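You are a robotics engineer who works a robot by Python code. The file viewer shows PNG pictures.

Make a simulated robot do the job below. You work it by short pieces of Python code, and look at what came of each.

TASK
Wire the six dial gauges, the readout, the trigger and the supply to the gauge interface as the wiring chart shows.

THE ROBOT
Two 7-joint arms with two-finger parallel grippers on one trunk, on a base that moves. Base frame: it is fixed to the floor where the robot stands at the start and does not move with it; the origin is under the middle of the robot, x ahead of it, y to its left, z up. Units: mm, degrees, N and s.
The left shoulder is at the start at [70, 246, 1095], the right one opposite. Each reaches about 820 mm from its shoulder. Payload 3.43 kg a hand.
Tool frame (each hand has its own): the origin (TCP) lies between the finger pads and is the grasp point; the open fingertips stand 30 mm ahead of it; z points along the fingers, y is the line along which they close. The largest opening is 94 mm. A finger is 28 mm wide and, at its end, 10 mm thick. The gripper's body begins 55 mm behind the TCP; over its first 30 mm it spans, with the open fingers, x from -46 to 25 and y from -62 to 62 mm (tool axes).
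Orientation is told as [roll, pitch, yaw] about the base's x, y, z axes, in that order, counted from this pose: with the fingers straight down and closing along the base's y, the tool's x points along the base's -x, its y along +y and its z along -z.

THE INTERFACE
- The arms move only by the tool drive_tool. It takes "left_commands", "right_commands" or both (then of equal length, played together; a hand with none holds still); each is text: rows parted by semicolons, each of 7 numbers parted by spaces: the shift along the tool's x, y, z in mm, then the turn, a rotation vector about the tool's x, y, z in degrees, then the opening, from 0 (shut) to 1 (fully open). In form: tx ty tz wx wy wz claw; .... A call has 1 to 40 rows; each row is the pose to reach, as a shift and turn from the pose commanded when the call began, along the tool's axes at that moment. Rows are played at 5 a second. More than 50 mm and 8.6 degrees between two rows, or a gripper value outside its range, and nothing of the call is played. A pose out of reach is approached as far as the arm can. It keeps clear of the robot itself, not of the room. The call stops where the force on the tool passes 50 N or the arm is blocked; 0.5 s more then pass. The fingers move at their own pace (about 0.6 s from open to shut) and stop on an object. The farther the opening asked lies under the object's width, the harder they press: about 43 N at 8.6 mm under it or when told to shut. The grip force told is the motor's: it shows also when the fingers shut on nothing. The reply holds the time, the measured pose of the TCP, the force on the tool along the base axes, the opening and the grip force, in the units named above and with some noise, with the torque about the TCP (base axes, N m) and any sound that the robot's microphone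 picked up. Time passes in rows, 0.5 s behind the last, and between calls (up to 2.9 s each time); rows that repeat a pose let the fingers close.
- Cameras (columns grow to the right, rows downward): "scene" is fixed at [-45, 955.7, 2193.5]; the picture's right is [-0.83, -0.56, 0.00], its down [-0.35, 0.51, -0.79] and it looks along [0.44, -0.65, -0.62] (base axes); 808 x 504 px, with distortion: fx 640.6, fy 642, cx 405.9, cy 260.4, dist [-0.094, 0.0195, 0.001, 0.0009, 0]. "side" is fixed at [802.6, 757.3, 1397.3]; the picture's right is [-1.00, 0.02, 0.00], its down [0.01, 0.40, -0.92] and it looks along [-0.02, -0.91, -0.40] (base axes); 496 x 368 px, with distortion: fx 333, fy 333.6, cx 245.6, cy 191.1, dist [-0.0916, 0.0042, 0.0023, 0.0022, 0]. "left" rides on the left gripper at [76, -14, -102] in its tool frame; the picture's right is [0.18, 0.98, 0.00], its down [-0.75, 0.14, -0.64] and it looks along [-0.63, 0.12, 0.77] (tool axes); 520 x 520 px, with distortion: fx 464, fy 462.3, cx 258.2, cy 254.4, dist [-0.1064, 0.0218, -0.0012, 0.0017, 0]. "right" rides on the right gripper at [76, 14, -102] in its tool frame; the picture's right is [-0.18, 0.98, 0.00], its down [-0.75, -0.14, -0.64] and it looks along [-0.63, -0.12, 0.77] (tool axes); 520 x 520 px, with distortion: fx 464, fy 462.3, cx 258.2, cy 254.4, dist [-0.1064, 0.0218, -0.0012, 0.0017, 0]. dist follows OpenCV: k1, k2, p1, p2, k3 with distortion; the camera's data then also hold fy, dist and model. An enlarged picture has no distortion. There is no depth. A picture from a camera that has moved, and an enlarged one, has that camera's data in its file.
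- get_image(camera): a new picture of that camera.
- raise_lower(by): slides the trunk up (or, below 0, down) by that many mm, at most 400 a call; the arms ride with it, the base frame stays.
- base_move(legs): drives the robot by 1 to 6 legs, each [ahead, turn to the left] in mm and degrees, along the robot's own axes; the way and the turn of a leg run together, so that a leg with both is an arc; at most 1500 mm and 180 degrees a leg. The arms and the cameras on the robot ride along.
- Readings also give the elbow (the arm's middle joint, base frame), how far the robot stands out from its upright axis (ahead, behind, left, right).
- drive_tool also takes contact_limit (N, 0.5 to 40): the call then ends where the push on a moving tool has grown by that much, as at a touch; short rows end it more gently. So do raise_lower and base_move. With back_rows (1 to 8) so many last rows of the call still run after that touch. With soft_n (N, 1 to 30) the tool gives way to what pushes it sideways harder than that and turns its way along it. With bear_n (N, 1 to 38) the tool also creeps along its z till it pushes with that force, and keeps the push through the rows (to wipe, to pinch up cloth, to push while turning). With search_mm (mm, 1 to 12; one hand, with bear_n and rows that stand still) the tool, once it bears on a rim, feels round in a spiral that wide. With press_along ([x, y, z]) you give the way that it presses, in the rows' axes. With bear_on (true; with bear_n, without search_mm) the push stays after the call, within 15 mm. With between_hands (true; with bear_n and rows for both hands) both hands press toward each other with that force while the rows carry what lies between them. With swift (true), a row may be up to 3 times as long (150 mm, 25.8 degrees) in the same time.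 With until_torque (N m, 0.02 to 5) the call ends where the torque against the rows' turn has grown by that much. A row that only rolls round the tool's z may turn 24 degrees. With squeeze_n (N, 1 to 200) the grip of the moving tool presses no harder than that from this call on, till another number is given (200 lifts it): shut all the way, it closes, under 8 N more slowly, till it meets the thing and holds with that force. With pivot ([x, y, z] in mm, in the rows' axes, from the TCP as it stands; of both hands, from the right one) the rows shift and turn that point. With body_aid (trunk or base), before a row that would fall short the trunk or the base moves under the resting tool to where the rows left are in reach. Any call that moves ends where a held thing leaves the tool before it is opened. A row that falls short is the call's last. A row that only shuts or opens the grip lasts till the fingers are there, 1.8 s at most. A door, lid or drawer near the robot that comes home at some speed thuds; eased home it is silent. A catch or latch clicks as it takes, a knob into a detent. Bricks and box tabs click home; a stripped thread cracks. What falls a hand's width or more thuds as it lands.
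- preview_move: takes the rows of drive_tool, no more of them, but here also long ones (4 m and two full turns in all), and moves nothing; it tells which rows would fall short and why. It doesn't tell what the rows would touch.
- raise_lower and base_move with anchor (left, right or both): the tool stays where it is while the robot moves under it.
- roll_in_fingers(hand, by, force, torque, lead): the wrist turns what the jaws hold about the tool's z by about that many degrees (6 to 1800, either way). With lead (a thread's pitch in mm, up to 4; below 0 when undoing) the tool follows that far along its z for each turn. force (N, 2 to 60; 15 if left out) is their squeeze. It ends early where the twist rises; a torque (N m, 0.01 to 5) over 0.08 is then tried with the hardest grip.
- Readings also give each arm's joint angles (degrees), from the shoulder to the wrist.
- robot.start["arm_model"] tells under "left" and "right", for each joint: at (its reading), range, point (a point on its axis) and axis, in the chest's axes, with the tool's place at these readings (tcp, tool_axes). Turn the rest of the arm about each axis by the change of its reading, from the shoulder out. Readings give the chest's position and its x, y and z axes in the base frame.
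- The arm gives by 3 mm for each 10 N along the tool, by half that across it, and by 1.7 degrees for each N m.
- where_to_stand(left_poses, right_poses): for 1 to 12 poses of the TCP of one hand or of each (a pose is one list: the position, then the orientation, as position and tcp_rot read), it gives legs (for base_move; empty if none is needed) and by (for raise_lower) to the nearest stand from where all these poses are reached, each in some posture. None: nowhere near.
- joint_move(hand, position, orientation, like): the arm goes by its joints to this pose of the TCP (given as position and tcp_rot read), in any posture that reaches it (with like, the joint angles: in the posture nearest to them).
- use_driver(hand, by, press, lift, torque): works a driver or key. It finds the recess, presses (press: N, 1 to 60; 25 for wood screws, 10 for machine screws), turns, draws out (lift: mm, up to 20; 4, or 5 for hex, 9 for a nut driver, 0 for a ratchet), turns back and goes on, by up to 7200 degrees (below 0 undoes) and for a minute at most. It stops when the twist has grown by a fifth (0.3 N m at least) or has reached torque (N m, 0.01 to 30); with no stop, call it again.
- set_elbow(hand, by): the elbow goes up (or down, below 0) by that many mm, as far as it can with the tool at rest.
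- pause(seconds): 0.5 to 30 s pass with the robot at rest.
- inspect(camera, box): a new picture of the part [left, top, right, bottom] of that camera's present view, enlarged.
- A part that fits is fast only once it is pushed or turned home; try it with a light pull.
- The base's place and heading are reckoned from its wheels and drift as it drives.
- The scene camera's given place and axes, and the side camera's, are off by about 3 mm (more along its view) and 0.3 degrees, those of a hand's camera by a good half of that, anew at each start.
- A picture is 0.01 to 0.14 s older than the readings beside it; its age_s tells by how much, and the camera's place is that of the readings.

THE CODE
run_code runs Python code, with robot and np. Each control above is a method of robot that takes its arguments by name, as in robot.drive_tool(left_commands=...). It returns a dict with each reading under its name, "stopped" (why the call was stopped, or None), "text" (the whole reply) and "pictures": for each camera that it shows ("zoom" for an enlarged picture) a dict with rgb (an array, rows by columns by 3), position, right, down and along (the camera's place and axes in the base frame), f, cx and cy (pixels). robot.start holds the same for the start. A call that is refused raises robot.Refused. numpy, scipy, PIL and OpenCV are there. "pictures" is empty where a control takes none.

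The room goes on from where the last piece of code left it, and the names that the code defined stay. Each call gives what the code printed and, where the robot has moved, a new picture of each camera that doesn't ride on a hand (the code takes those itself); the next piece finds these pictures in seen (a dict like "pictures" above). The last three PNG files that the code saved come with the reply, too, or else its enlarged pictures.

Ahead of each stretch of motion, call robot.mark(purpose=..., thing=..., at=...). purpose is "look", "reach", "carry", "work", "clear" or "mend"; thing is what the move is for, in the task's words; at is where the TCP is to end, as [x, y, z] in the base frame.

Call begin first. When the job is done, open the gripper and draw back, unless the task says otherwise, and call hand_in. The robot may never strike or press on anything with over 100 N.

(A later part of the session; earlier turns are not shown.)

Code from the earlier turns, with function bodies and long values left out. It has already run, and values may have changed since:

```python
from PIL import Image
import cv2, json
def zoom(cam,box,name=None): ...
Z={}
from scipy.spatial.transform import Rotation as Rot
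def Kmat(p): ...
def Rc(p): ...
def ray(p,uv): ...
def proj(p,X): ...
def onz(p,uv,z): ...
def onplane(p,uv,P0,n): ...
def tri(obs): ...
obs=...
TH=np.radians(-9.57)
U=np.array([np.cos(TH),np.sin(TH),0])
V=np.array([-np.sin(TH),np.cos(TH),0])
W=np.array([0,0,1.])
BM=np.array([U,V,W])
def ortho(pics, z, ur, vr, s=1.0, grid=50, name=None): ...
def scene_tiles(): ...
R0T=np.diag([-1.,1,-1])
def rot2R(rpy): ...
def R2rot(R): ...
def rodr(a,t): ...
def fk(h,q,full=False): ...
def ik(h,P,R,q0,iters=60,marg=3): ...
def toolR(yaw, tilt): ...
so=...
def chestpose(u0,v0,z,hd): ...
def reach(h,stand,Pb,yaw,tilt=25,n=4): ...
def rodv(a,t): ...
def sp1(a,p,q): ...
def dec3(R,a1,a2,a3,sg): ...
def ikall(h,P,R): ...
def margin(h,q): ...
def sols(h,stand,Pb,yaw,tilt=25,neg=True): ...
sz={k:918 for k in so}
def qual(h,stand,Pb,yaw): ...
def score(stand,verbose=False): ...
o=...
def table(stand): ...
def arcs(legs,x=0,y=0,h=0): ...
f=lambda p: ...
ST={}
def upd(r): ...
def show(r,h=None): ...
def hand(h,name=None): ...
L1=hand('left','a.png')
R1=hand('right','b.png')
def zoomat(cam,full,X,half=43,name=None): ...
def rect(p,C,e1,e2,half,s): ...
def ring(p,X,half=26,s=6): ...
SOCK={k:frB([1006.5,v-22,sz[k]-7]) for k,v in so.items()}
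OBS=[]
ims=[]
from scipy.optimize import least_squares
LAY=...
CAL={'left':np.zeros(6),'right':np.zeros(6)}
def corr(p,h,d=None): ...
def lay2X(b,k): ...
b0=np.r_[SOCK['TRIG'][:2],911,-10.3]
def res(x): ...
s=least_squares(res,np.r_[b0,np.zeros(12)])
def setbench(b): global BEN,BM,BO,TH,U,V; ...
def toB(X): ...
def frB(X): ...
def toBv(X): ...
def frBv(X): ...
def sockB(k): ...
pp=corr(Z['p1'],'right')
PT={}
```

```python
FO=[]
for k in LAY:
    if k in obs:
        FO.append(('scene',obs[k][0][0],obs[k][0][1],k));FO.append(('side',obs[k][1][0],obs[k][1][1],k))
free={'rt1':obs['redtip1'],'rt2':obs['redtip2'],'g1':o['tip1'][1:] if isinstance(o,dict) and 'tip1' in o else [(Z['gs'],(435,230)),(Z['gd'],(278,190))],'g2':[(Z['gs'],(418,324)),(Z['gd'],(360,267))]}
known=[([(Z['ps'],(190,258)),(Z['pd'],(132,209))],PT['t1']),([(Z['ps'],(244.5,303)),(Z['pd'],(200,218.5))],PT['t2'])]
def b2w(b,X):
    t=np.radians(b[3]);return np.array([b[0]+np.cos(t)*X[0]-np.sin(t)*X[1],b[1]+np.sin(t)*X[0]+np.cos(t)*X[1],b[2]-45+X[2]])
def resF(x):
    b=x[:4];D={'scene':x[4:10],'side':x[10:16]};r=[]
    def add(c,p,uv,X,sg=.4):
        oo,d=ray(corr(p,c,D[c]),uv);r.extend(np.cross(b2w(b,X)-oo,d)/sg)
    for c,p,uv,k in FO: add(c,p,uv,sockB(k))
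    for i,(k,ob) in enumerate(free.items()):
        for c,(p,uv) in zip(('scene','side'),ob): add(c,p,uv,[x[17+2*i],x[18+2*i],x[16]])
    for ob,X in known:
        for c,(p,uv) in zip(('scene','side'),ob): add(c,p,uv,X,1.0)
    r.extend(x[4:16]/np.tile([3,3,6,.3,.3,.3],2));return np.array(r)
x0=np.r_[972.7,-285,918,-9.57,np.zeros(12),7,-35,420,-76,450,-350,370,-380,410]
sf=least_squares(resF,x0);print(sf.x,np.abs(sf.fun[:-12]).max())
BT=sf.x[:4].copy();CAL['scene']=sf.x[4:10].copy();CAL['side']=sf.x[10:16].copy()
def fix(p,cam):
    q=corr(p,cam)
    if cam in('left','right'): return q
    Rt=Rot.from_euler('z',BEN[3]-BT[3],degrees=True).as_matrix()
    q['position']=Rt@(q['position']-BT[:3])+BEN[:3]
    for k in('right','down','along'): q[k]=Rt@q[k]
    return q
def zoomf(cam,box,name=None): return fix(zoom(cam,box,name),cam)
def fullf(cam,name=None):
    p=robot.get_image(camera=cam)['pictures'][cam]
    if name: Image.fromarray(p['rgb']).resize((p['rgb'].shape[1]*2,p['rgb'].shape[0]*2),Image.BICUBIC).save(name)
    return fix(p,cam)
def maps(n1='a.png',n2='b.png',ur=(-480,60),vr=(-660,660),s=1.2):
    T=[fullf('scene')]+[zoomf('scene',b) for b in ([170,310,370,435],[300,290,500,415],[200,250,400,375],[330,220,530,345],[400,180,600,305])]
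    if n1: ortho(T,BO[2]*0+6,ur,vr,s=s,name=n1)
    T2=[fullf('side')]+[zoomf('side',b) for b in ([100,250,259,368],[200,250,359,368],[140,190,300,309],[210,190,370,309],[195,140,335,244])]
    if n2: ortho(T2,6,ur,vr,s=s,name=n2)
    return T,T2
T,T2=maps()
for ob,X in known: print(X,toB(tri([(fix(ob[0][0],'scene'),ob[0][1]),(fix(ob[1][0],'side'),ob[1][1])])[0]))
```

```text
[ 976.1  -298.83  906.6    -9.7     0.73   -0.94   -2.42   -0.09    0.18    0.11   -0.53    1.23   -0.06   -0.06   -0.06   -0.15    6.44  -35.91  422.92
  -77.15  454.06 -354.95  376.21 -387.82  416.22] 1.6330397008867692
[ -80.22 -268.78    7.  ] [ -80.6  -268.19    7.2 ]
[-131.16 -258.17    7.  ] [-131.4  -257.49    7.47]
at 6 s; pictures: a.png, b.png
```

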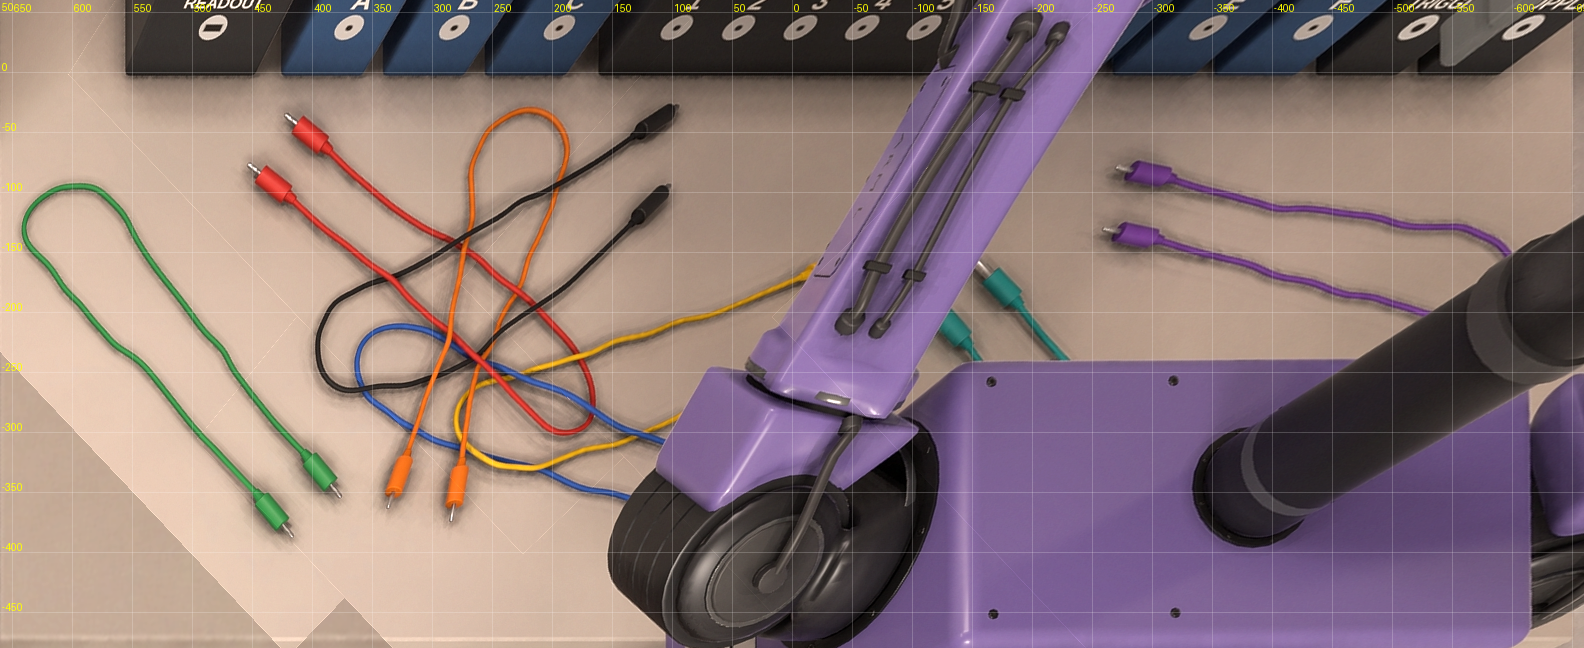

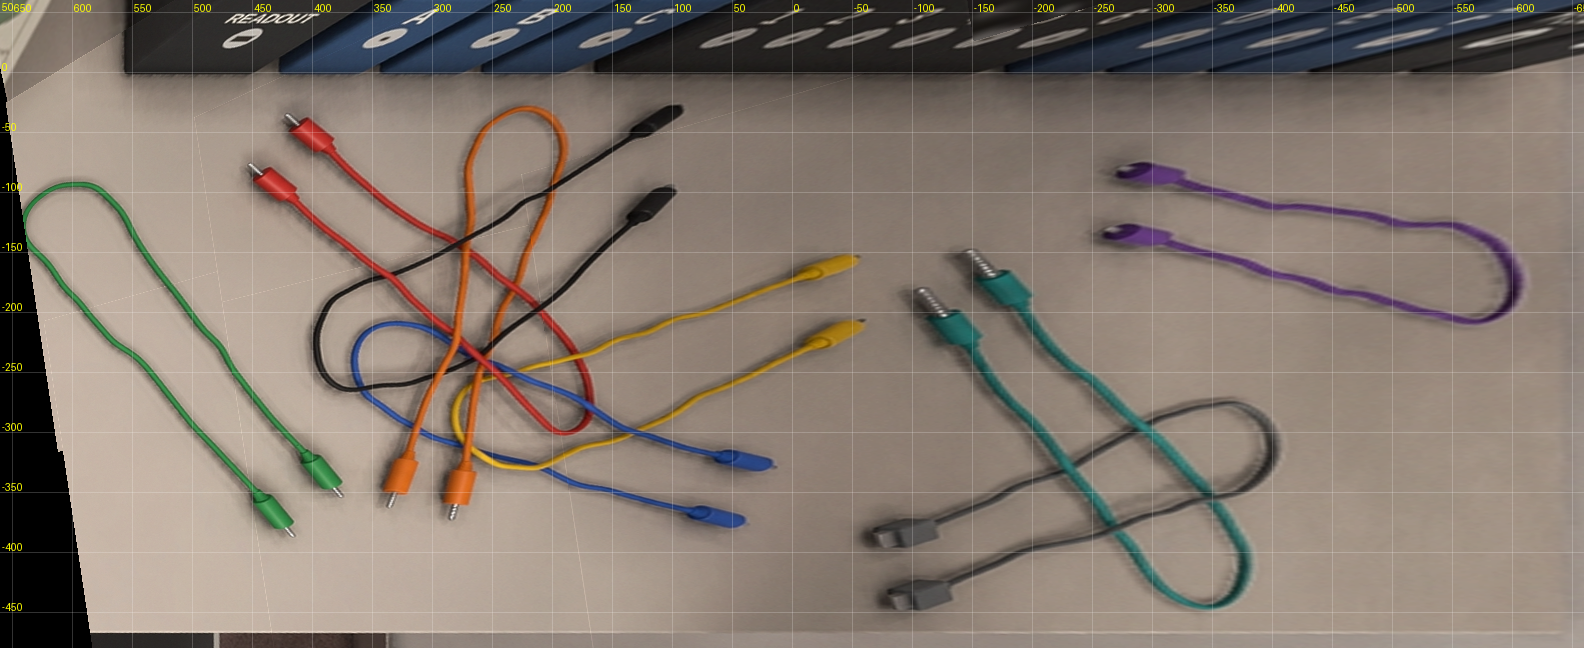

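```python
from scipy.spatial.transform import Slerp
np.set_printoptions(precision=1)
def show(r,h=None):
    s=f"t={r.get('time')} stop={r.get('stopped')}"
    for hh in ([h] if h else ['left','right']):
        R=rot2R(r[hh+'_tcp_rot']);Rb=BM@R;e=Rot.from_matrix(Rb@R0T.T).as_euler('xyz',degrees=True)
        s+=f"\n {hh}: B{toB(r[hh+'_position'])} rpyB{e} F_B{toBv(r[hh+'_contact_force'])} w={r[hh+'_gripper_width']} g={r[hh+'_grasp_force']} q={np.round(r[hh+'_joint angles']).astype(int)} el{toB(r[hh+'_elbow']).round().astype(int)}"
    for ln in r['text'].split('\n'):
        if not any(ln.startswith(x) for x in ('time','left_','right_','trunk','robot x','stands','chest')) or 'mean' in ln: s+='\n  >> '+ln
    print(s)
def cur(h): return np.array(ST[h+'_position'],float),rot2R(ST[h+'_tcp_rot'])
GRIP={'left':1.0,'right':1.0}
def dense(wps,blend=40):
    # wps: list of (P,R,grip); rounded corners
    P=[np.array(w[0],float) for w in wps];n=len(P);ts=[];ps=[]
    L=[np.linalg.norm(P[i+1]-P[i]) for i in range(n-1)]
    bl=[0]+[min(wps[i][3] if len(wps[i])>3 else blend,L[i-1]*.5,L[i]*.5) for i in range(1,n-1)]+[0]
    for i in range(n-1):
        a=bl[i]/max(L[i],1e-9);b=1-bl[i+1]/max(L[i],1e-9)
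        for t in np.linspace(a,b,40): ts.append(i+t);ps.append(P[i]+t*(P[i+1]-P[i]))
        if i<n-2:
            a2=bl[i+1]/max(L[i+1],1e-9);A=P[i]+b*(P[i+1]-P[i]);B=P[i+1]+a2*(P[i+2]-P[i+1])
            for t in np.linspace(0,1,22)[1:-1]:
                ts.append((1-t)**2*(i+b)+2*t*(1-t)*(i+1)+t*t*(i+1+a2));ps.append((1-t)**2*A+2*t*(1-t)*P[i+1]+t*t*B)
    ts=np.clip(np.array(ts),0,n-1);Rs=Slerp(np.arange(n),Rot.from_matrix([w[1] for w in wps]))(ts)
    g=np.interp(ts,np.arange(n),[w[2] for w in wps])
    return np.array(ps),Rs,g
def plan(h,wps,v=42,w=7.6,n=None,blend=40,ease=True):
    P0,R0=cur(h);g=GRIP[h];full=[(P0,R0,g)]
    for x in wps:
        g=x[2] if len(x)>2 and x[2] is not None else g
        full.append((x[0],x[1],g)+tuple(x[3:]))
    ps,Rs,gs=dense(full,blend)
    ds=np.maximum(np.linalg.norm(np.diff(ps,axis=0),axis=1)/v,np.degrees((Rs[:-1].inv()*Rs[1:]).magnitude())/w)+1e-7
    S=np.r_[0,np.cumsum(ds)]
    if n is None: n=max(1,int(np.ceil(S[-1]+(1.6 if ease else 0))))
    if ease and n>2:
        wt=np.ones(n);wt[0]=.45;wt[-1]=.3
        if n>4: wt[1]=.9;wt[-2]=.75
    else: wt=np.ones(n)
    sq=np.cumsum(wt)/wt.sum()*S[-1];sq[-1]=S[-1]
    pp=np.c_[[np.interp(sq,S,ps[:,k]) for k in range(3)]].T;rr=Slerp(S,Rs)(sq).as_matrix();gg=np.interp(sq,S,gs)
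    return [(pp[i],rr[i],float(gg[i])) for i in range(n)]
def rows(h,poses,base=None):
    P0,R0=cur(h) if base is None else base
    return '; '.join(' '.join(f'{x:.2f}' for x in np.r_[R0.T@(P-P0),Rot.from_matrix(R0.T@R).as_rotvec(degrees=True)])+f' {np.clip(g,0,1):.3f}' for P,R,g in poses)
def preview(h,poses):
    r=robot.preview_move(**{h+'_commands':rows(h,poses)});return r['text']
def drive(h,poses,quiet=False,**kw):
    r=upd(robot.drive_tool(**{h+'_commands':rows(h,poses)},**kw));GRIP[h]=poses[-1][2]
    if not quiet: show(r,h)
    return r
def mark(purpose,thing,P): robot.mark(purpose=purpose,thing=thing,at=[round(float(x),1) for x in P])
def graspose(Sb,yaw,tilt=23,hc=1.0,c=2.5):
    R=toolR(yaw,tilt);d=frBv([np.cos(np.radians(yaw)),np.sin(np.radians(yaw)),0]);S=frB(Sb)
    C2=R@np.array([-14,0,30.]);C1=R@np.array([14,0,30.])
    P=S-d*c-d*(C2@d);P[2]=BO[2]+hc-C1[2]
    return P,R
def chest():
    return np.array(ST['chest position']),np.array(ST['chest axes']).T
def simq(h,poses,q0=None):
    c,Rz=chest();q=np.array(ST[h+'_joint angles'] if q0 is None else q0,float);out=[]
    for P,R,*_ in poses:
        Q,E,b=ikall(h,Rz.T@(P-c),Rz.T@R)
        if not len(Q): out.append(None);continue
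        cost=np.sum((Q-q)**2,1)+np.sum(np.maximum(0,15-margin(h,Q))[:,None]**2,1);i=np.argmin(cost)
        out.append((np.abs(Q[i]-q).max(),margin(h,Q[i]),Q[i],toB(Rz@E[i]+c)));q=Q[i]
    bad=[i for i,x in enumerate(out) if x is None];g=[x for x in out if x]
    print('sim: unreachable',bad,'maxstep %.0f'%max(x[0] for x in g),'minmargin %.0f'%min(x[1] for x in g),'qend',g[-1][2].round(),'elbow',g[-1][3].round())
    return q
yaw1=np.degrees(np.arctan2(*(PT['t1']-PT['b1'])[[1,0]]));print(yaw1)
G,GR=graspose(PT['s1'],yaw1);print(toB(G),GR.T@(frB(PT['s1'])-G))
pre=plan('right',[(G+W*45,GR,0.36)])
print(len(pre),preview('right',pre));simq('right',pre)
```

```text
78.38185597385696
[ -88.4 -308.4   34.1] [-14.4  -0.   35.5]
13 every row is in reach
sim: unreachable [] maxstep 9 minmargin 2 qend [124.  41.  14.  74.   2. -62. -78.] elbow [-388. -364.  430.]
at 6 s; pictures: scene, side
```

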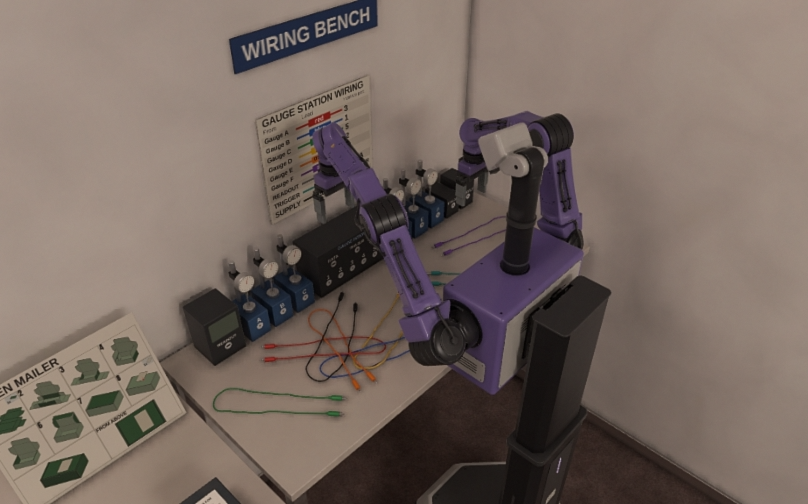

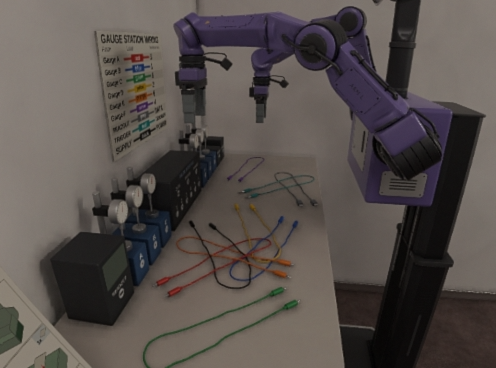

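```python
mark('reach','purple lead, plug for gauge F',G)
r=drive('right',pre)
print('target',toB(G+W*45))
F1=fullf('right','a.png')
def zoomX(cam,full,Xb,half=43,name=None): return fix(zoomat(cam,full,frB(Xb),half,name),cam)
Z['a']=zoomX('right',F1,(PT['t1']+PT['b1'])/2,70,'b.png')
for k in('t1','s1','b1'): print(k,proj(Z['a'],frB(PT[k])))
```

```text
t=9.7 stop=None
 right: B[ -88.8 -309.2   80.8] rpyB[  0.1 -23.1  78. ] F_B[-0.7  0.1 -0.9] w=33.7 g=0.1 q=[124  40  13  74   4 -62 -79] el[-388 -362  431]
  >> right joints allow a turn about the tool's z of: [280.0, -110.0]
target [ -88.4 -308.4   79.1]
t1 [291.6 389.6]
s1 [272.5 311.8]
b1 [223.3 112.2]
at 10 s; pictures: scene, side, a.png, b.png
```

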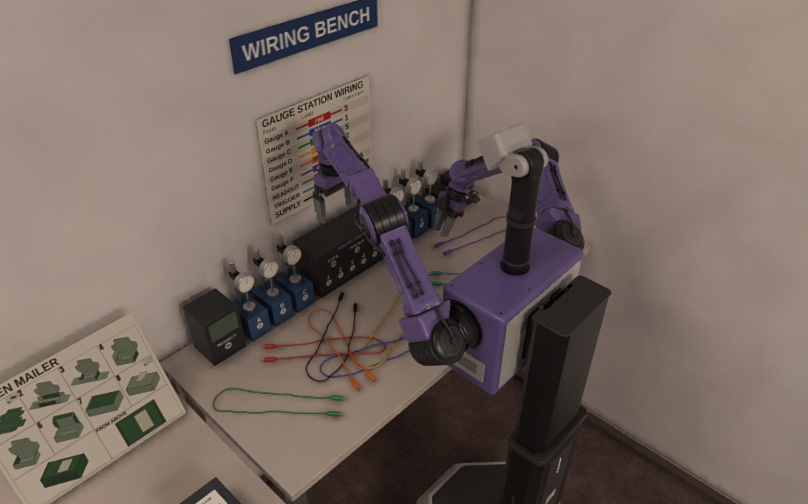

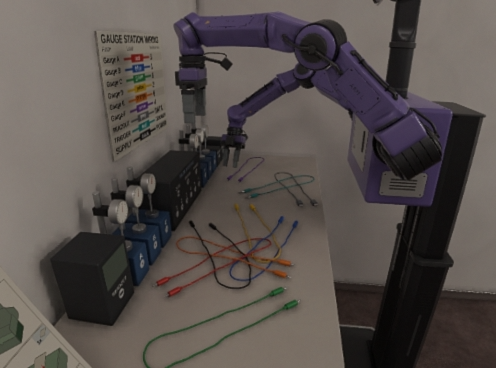

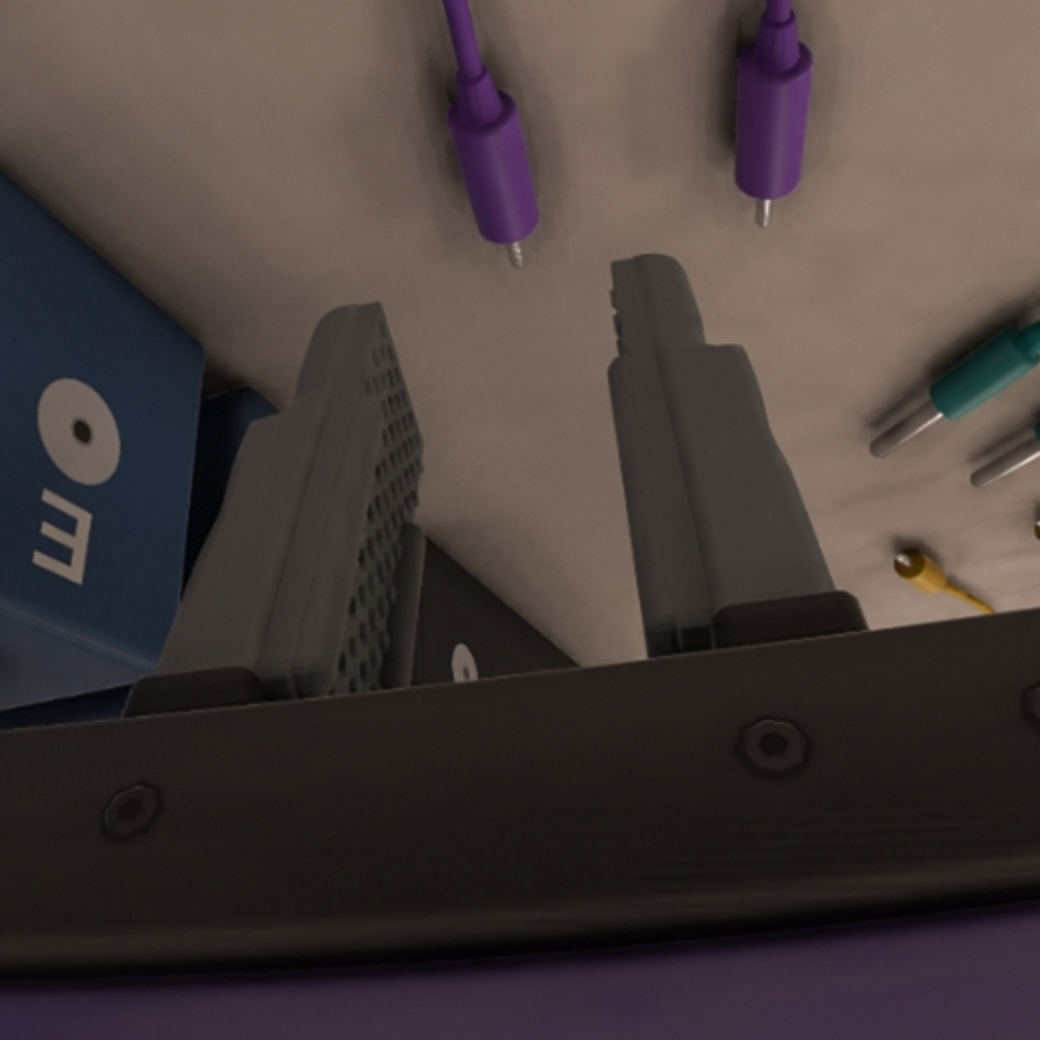

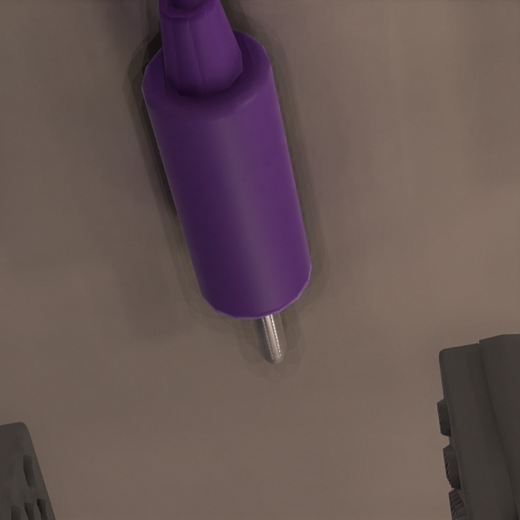

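```python
def strip(p): return {a:b for a,b in p.items() if a!='rgb'}
F1raw=hand('right')
ims=[]
for k in ('E','6'):
    X=frB(sockB(k));p=zoomat('right',F1,X,60);Xc,R_,n,sd,im=ring(fix(p,'right'),X);print(k,toB(Xc),R_,n,sd);ims.append(im)
    if k=='E':OBS.append(dict(h='right',k=k,p=strip(p),uv=proj(fix(p,'right'),Xc),st=1))
Z['b']=zoom('right',[340,10,460,130],'a.png')
Z['c']=zoom('right',[150,105,350,305],'b.png')
Z['d']=zoom('right',[420,150,520,250],'c.png')
Z['araw']=zoomat('right',F1,frB((PT['t1']+PT['b1'])/2),70)
P,R=cur('right');print('cam in tool',R.T@(F1raw['position']-P),np.round(Rc(F1raw)@R*1000,0))
print(F1raw['age_s'])
```

```text
E [   0.  -308.    42.1] 10.51784726622485 90 0.038229063992357336
6 [  -0.  -129.4   42.2] 10.502583425988028 52 0.06003799178176749
cam in tool [  78.8   12.7 -100.3] [[-184.  983.   -1.]
 [-755. -142. -640.]
 [-630. -117.  768.]]
0.044
at 10 s; pictures: a.png, b.png, c.png
```

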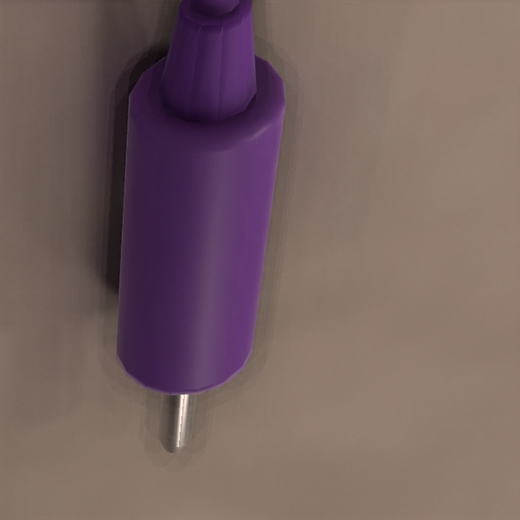

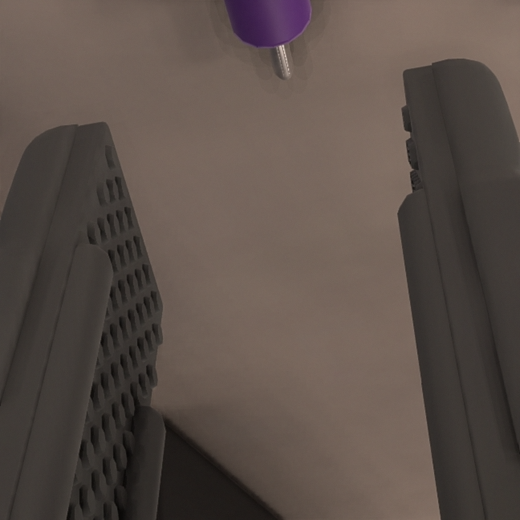

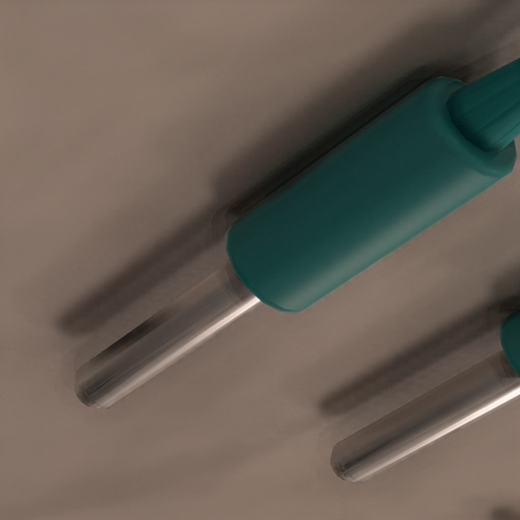

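```python
r=upd(robot.pause(seconds=0.5));show(r,'right')
p=hand('right');P,R=cur('right');print('cam in tool',R.T@(p['position']-P), p['position']-F1raw['position'])
p=hand('left');P,R=cur('left');print('left cam in tool',R.T@(p['position']-P),p['position']-L1['position'],toB(P))
```

```text
t=10.2 stop=None
 right: B[ -88.7 -309.    80.6] rpyB[  0.1 -23.   78.1] F_B[-0.2 -0.1  0.2] w=33.7 g=0.0 q=[124  40  13  74   4 -62 -79] el[-391 -362  436]
  >> left_mean force: [0.09, -0.02, 0.1]
  >> right_mean force: [0.17, 0.18, 0.02]
cam in tool [  78.4   12.3 -101.5] [0.7 0.  1.2]
left cam in tool [  75.5  -13.9 -101.3] [-0.9  0.8 -0.8] [-83.8 144.4 378.3]
at 10 s; pictures: scene, side
```

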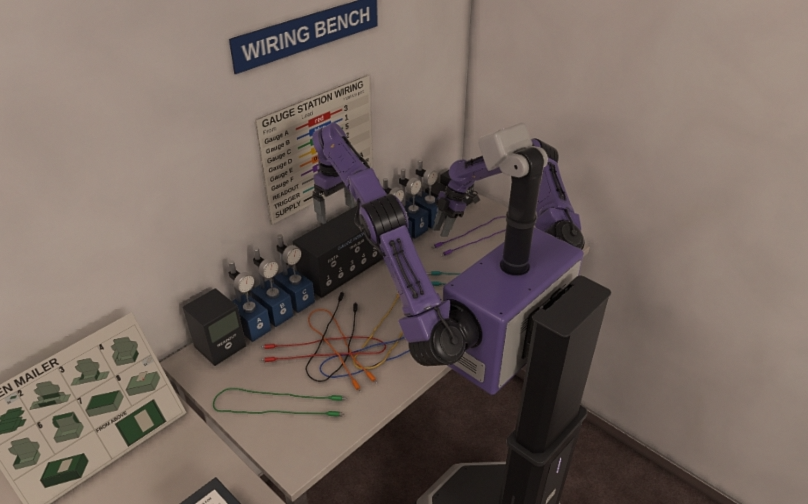

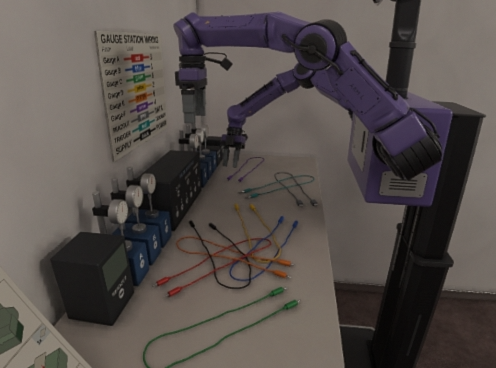

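```python
def nomcam(h):
    sg=1 if h=='right' else -1
    al=np.array([-76,-14*sg,92.5]);al/=np.linalg.norm(al)
    rt=np.array([-0.1838*sg*1,0.983,0]);rt-=al*(rt@al);rt/=np.linalg.norm(rt);dn=np.cross(al,rt)
    return np.array([76,14*sg,-102.]),np.array([rt,dn,al])
print(np.round(nomcam('right')[1]*1000),np.round(nomcam('left')[1]*1000))
def intool(p,h,d=None):
    c,R=nomcam(h);q=dict(p);q['position']=c;q['right'],q['down'],q['along']=R
    return q if d is None else corr(q,h,d)
Z['sc1']=zoom('right',[30,370,120,460],'a.png');Z['sc2']=zoom('right',[340,330,430,420],'b.png')
def screw(p):
    return p
a=intool(R1,'right');c=intool(Z['c'],'right')
for x in (14,13):
    print(x,onplane(a,(193/2-.25,336/2-.25),[x,0,0],np.array([1.,0,0])),onplane(a,(817/2-.25,231/2-.25),[x,0,0],np.array([1.,0,0])),onplane(c,(106,123),[x,0,0],np.array([1.,0,0])),onplane(c,(404,71),[x,0,0],np.array([1.,0,0])))
print(onplane(a,(131/2-.25,810/2-.25),[25,0,0],np.array([1.,0,0])),onplane(a,(773/2-.25,746/2-.25),[25,0,0],np.array([1.,0,0])))
a=intool(L1,'left')
print('left',onplane(a,(212/2-.25,220/2-.25),[14,0,0],np.array([1.,0,0])),onplane(a,(826/2-.25,328/2-.25),[14,0,0],np.array([1.,0,0])))
print(onplane(a,(243/2-.25,714/2-.25),[25,0,0],np.array([1.,0,0])),onplane(a,(872/2-.25,785/2-.25),[25,0,0],np.array([1.,0,0])))
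```

```text
[[-183.  983.   -1.]
 [-754. -141. -641.]
 [-631. -116.  767.]] [[ 183.  983.    1.]
 [-754.  141. -641.]
 [-631.  116.  767.]]
14 [ 14.  -50.5  28.8] [14.  47.8 28. ] [ 14.  -18.9  28.2] [14.  17.2 28.4]
13 [ 13.  -51.5  30.9] [13.  48.4 30.1] [ 13.  -19.4  30.4] [13.  17.2 30.5]
[ 25.  -23.1 -67. ] [ 25.   21.1 -67.1]
left [ 14.  -49.7  31.7] [14.  48.2 30.5]
[ 25.  -22.8 -64.9] [ 25.   21.2 -65.1]
at 10 s; pictures: a.png, b.png
```

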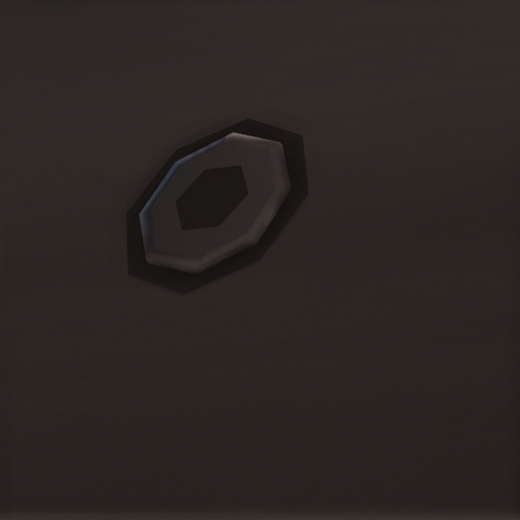

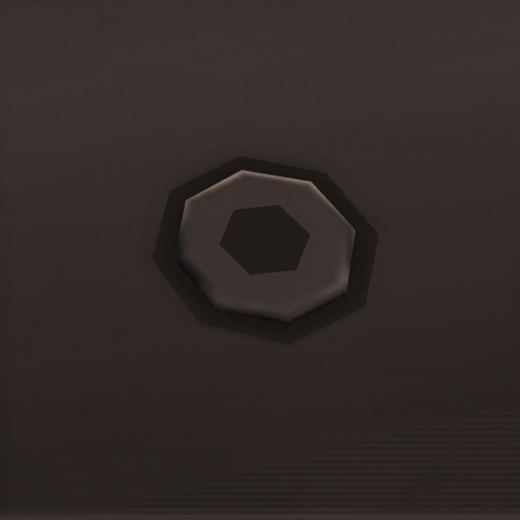

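```python
def handcam(p,h,tcp,d=None):
    q=intool(p,h,CAL[h] if d is None else d);P,R=tcp
    q['position']=P+R@q['position']
    for k in('right','down','along'): q[k]=R@q[k]
    q['tcp']=tcp;return q
_fix_old=fix
def fix(p,cam):
    if cam in('left','right'): return handcam(p,cam,p.get('tcp') or cur(cam))
    return _fix_old(p,cam)
tR1=(np.array([705.6,-546.1,1152.0]),rot2R([0,0,-9.6]));tL1=(np.array([914.5,-149.8,1239.5]),rot2R([0,0,-9.7]));tF1=cur('right')
POS={'R1':tR1,'L1':tL1,'F1':tF1}
for i,o_ in enumerate(OBS): o_['pose']='L1' if o_['h']=='left' else ('R1' if i<3 else 'F1')
X=frB(sockB('6'));p=zoomat('right',F1,X,60);pf=corr(p,'right');Xc,*_=ring(pf,X);OBS.append(dict(h='right',k='6',p=strip(p),uv=proj(pf,Xc),st=1,pose='F1'))
# free points (tip-sphere centres)
FP={'t1':[('right','R1',strip(Z['p1']),(363,423)),('right','F1',strip(Z['araw']),(276,354))],
    't2':[('right','R1',strip(Z['p1']),(392,115)),('right','F1',strip(Z['b']),(174,442))],
    'tt':[('right','R1',strip(Z['tl']),(261,274)),('right','F1',strip(Z['d']),(97,386))]}
TOOLO=[('right',strip(Z['sc1']),(213,198),'scr',-1,0),('right',strip(Z['sc2']),(265,240),'scr',1,0),
('left',strip(L1),(121.25,356.75),'scr',-1,0),('left',strip(L1),(435.75,392.25),'scr',1,0),
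('right',strip(R1),(96.25,167.75),'tip',-1,93.9),('right',strip(R1),(408.25,115.25),'tip',1,93.9),('right',strip(Z['c']),(106,123),'tip',-1,33.7),('right',strip(Z['c']),(404,71),'tip',1,33.7),
('left',strip(L1),(105.75,109.75),'tip',-1,94.1),('left',strip(L1),(412.75,163.75),'tip',1,94.1)]
def BA(verbose=True):
    sts=sorted({o_['st'] for o_ in OBS});pk=list(POS);fk_=list(FP);nb=4*len(sts)
    def unpack(x):
        i=0;B={s_:x[4*j:4*j+4] for j,s_ in enumerate(sts)};i=nb;D={'left':x[i:i+6],'right':x[i+6:i+12]};i+=12
        g=x[i:i+6];i+=6;E={k:x[i+6*j:i+6*j+6] for j,k in enumerate(pk)};i+=6*len(pk);F={k:x[i+3*j:i+3*j+3] for j,k in enumerate(fk_)}
        return B,D,g,E,F
    def f(x):
        B,D,g,E,F=unpack(x);r=[]
        TP={k:(POS[k][0]+E[k][:3],Rot.from_rotvec(np.radians(E[k][3:])).as_matrix()@POS[k][1]) for k in pk}
        for o_ in OBS:
            oo,d=ray(handcam(o_['p'],o_['h'],TP[o_['pose']],D[o_['h']]),o_['uv']);r.extend(np.cross(lay2X(B[o_['st']],o_['k'])-oo,d)/.12)
        for k,ob in FP.items():
            for h,ps,p,uv in ob:
                oo,d=ray(handcam(p,h,TP[ps],D[h]),uv);r.extend(np.cross(F[k]-oo,d)/.3)
        for h,p,uv,kind,sg,w in TOOLO:
            X=np.array([g[0],sg*g[1],g[2]]) if kind=='scr' else np.array([g[3],sg*(w/2+g[4]),g[5]])
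            oo,d=ray(intool(p,h,D[h]),uv);r.extend(np.cross(X-oo,d)/(.1 if kind=='scr' else .35))
        r.extend([(g[0]-25)/.7,(g[3]-13.7)/.5,(g[5]-29.8)/.4])
        r.extend(np.r_[D['left'],D['right']]/np.tile([1.7]*3+[.2]*3,2))
        for k in pk: r.extend(E[k]/np.array([.35]*3+[.06]*3))
        return np.array(r)
    x0=np.r_[np.concatenate([BST.get(s_,BEN) for s_ in sts]),np.zeros(12),25,22,-66,14,1.5,30,np.zeros(6*len(pk)),np.concatenate([tri([(handcam(p,h,POS[ps],np.zeros(6)),uv) for h,ps,p,uv in ob])[0] for ob in FP.values()])]
    s=least_squares(f,x0);B,D,g,E,F=unpack(s.x);sd=np.sqrt(np.diag(np.linalg.inv(s.jac.T@s.jac)))
    with np.printoptions(precision=2):
        print('bench',B,'sd',sd[:nb]);print('cal',D,'\n geom',g,'cost',round(2*s.cost,1),'n',len(s.fun)-len(x0))
        if verbose: print({k:v for k,v in E.items()})
    return B,D,F
BST={}
B,D,F=BA();CAL.update(D);BST.update(B);setbench(B[1])
print({k:toB(v) for k,v in F.items()},toB(cur('right')[0]))
```

```text
bench {1: array([ 970.48, -304.08,  905.57,  -10.13])} sd [0.45 0.41 0.68 0.08]
cal {'left': array([ 0.54,  0.57,  0.63, -0.07,  0.11, -0.13]), 'right': array([ 0.96, -0.57,  2.41,  0.21,  0.01, -0.01])} 
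 geom [ 24.56  21.86 -65.12  13.8    1.36  29.59] cost 26.4 n 74
{'R1': array([ 0.34, -0.28,  0.3 , -0.04, -0.07, -0.05]), 'L1': array([ 0.05,  0.18,  0.24,  0.03, -0.  ,  0.  ]), 'F1': array([-0.39,  0.1 , -0.54, -0.08,  0.04,  0.04])}
{'t1': array([ -80.6, -270.1,    7.2]), 't2': array([-131.4, -259.5,    7.1]), 'tt': array([-150.7, -145.4,    6.6])} [ -88.6 -311.3   83. ]
at 10 s; pictures: 101_zoom.png
```

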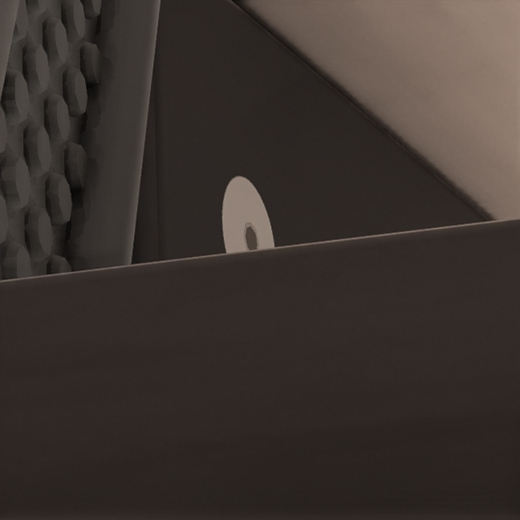

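```python
pp=handcam(Z['p1'],'right',tR1)
for n,uv in dict(t2=(401,116),s2=(314,113),b2=(128,109),t1=(371,423),s1=(290,421),b1=(120,417)).items():
    PT[n]=toB(onz(pp,uv,BO[2]+7));print(n,PT[n])
yaw1=np.degrees(np.arctan2(*(PT['t1']-PT['b1'])[[1,0]]))
G,GR=graspose(PT['s1'],yaw1,hc=0.7);print(yaw1,toB(G))
ps=plan('right',[(G,GR,0.36)],v=22)
ps+=[(G,GR,0.0)]
r=drive('right',ps)
F2=fullf('right','a.png')
```

```text
t2 [-132.1 -257.8    7. ]
s2 [-134.9 -270.7    7. ]
b2 [-140.4 -298.4    7. ]
t1 [ -81.3 -268.4    7. ]
s1 [ -83.9 -281.4    7. ]
b1 [ -89.5 -308.7    7. ]
78.44025031398859 [ -89.4 -308.    33.8]
t=11.9 stop=None
 right: B[ -88.9 -308.3   33.9] rpyB[ -0.4 -23.2  78.8] F_B[-0.8 -0.  -0.3] w=11.4 g=42.8 q=[116  40  16  72   3 -57 -84] el[-373 -362  407]
  >> right joints allow a turn about the tool's z of: [280.0, -110.0]
at 12 s; pictures: scene, side, a.png
```

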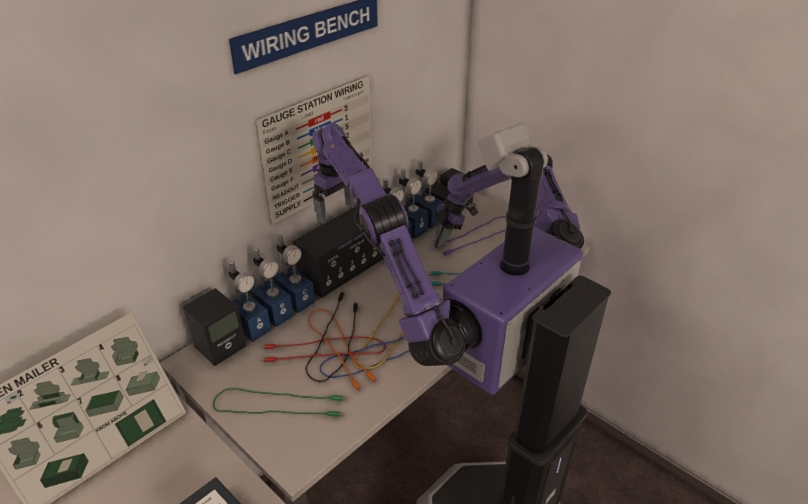

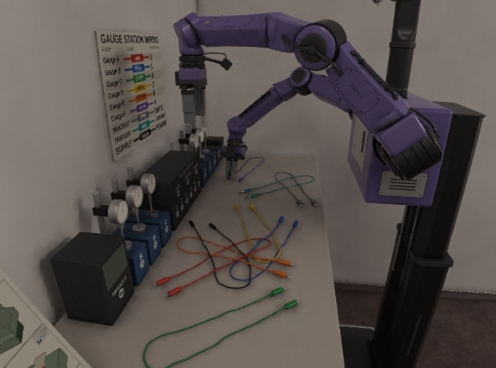

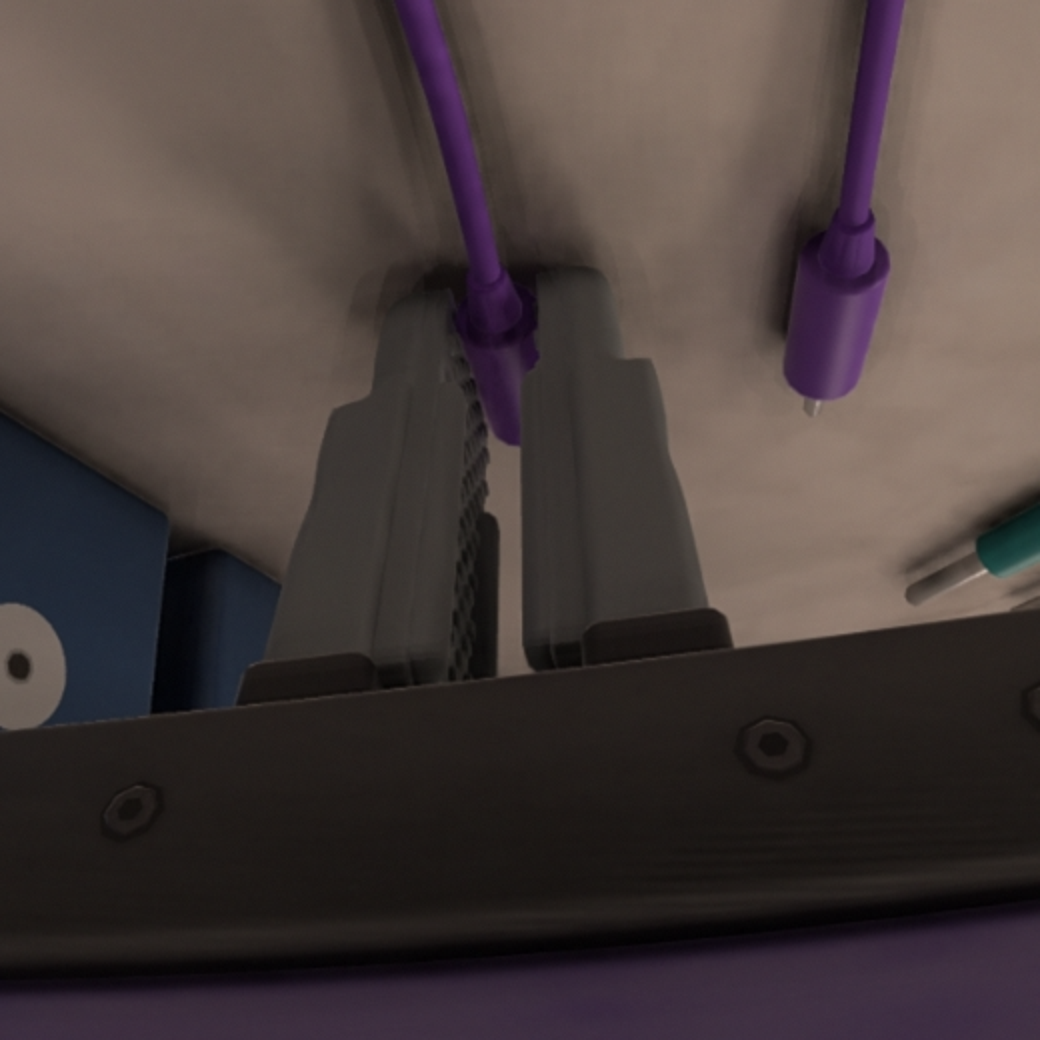

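```python
HOLD={}
def sethold(h,Sb,yaw,pin=14,pitch=0):
    P,R=cur(h);s_=R.T@(frB(Sb)-P);d=R.T@frBv([np.cos(np.radians(yaw))*np.cos(np.radians(pitch)),np.sin(np.radians(yaw))*np.cos(np.radians(pitch)),np.sin(np.radians(pitch))])
    print('in hand: shoulder',s_,'axis tilt %.1f'%np.degrees(np.arctan2(d[2],-d[0])),'yaw off %.1f'%np.degrees(d[1]))
    s_[1]=0;HOLD[h]=dict(s=s_,tilt=np.degrees(np.arctan2(d[2],-d[0])),pin=pin)
def insp(h,k,gap,dv=0,dz=0):
    H=HOLD[h];R=toolR(0,H['tilt']);return frB(sockB(k)+[-gap,dv,dz])-R@H['s'],R
def plugB(h):
    H=HOLD[h];P,R=cur(h);t=np.radians(H['tilt']);d=R@np.array([-np.cos(t),0,np.sin(t)]);S=P+R@H['s']
    return toB(S+d*H['pin']),toB(S),toB(S-d*28)
Z['h']=zoomf('right',[205,115,315,225],'c.png')
sethold('right',PT['s1'],yaw1,13.5)
P,R=cur('right');PI,RI=insp('right','F',24)
mark('carry','purple lead, plug for gauge F',insp('right','F',0)[0])
mid=Slerp([0,1],Rot.from_matrix([R,RI]))
ps=plan('right',[(P+W*28,mid(.08).as_matrix(),0,14),(PI-U*22,mid(.85).as_matrix(),0,18),(PI,RI,0)],v=30)
print(len(ps));r=drive('right',ps);print('target',toB(PI),'plug',plugB('right'))
F3=fullf('right','a.png')
SD=fullf('side');SC=fullf('scene')
Z['sd']=zoomX('side',SD,sockB('F')+[-25,0,0],41,'b.png')
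print([proj(Z['sd'],frB(x)) for x in plugB('right')],proj(Z['sd'],frB(sockB('F'))))
```

```text
in hand: shoulder [-14.6   0.7  35.5] axis tilt 23.2 yaw off -0.2
13
t=15.3 stop=None
 right: B[ -50.8 -389.4   71.8] rpyB[ -0.2 -23.1   0.1] F_B[0.3 0.5 0.2] w=11.4 g=42.7 q=[127  24 -10  80  16 -26 -28] el[-366 -305  469]
  >> right joints allow a turn about the tool's z of: [230.0, -200.0]
target [ -51.4 -390.    71.9] plug (array([ -10. , -389.5,   44.8]), array([ -23.5, -389.5,   44.9]), array([ -51.5, -389.5,   44.9]))
[array([229.5, 185.2]), array([246.9, 186.1]), array([283.3, 187.8])] [216.7 184.2]
at 15 s; pictures: scene, side, c.png, a.png, b.png
```

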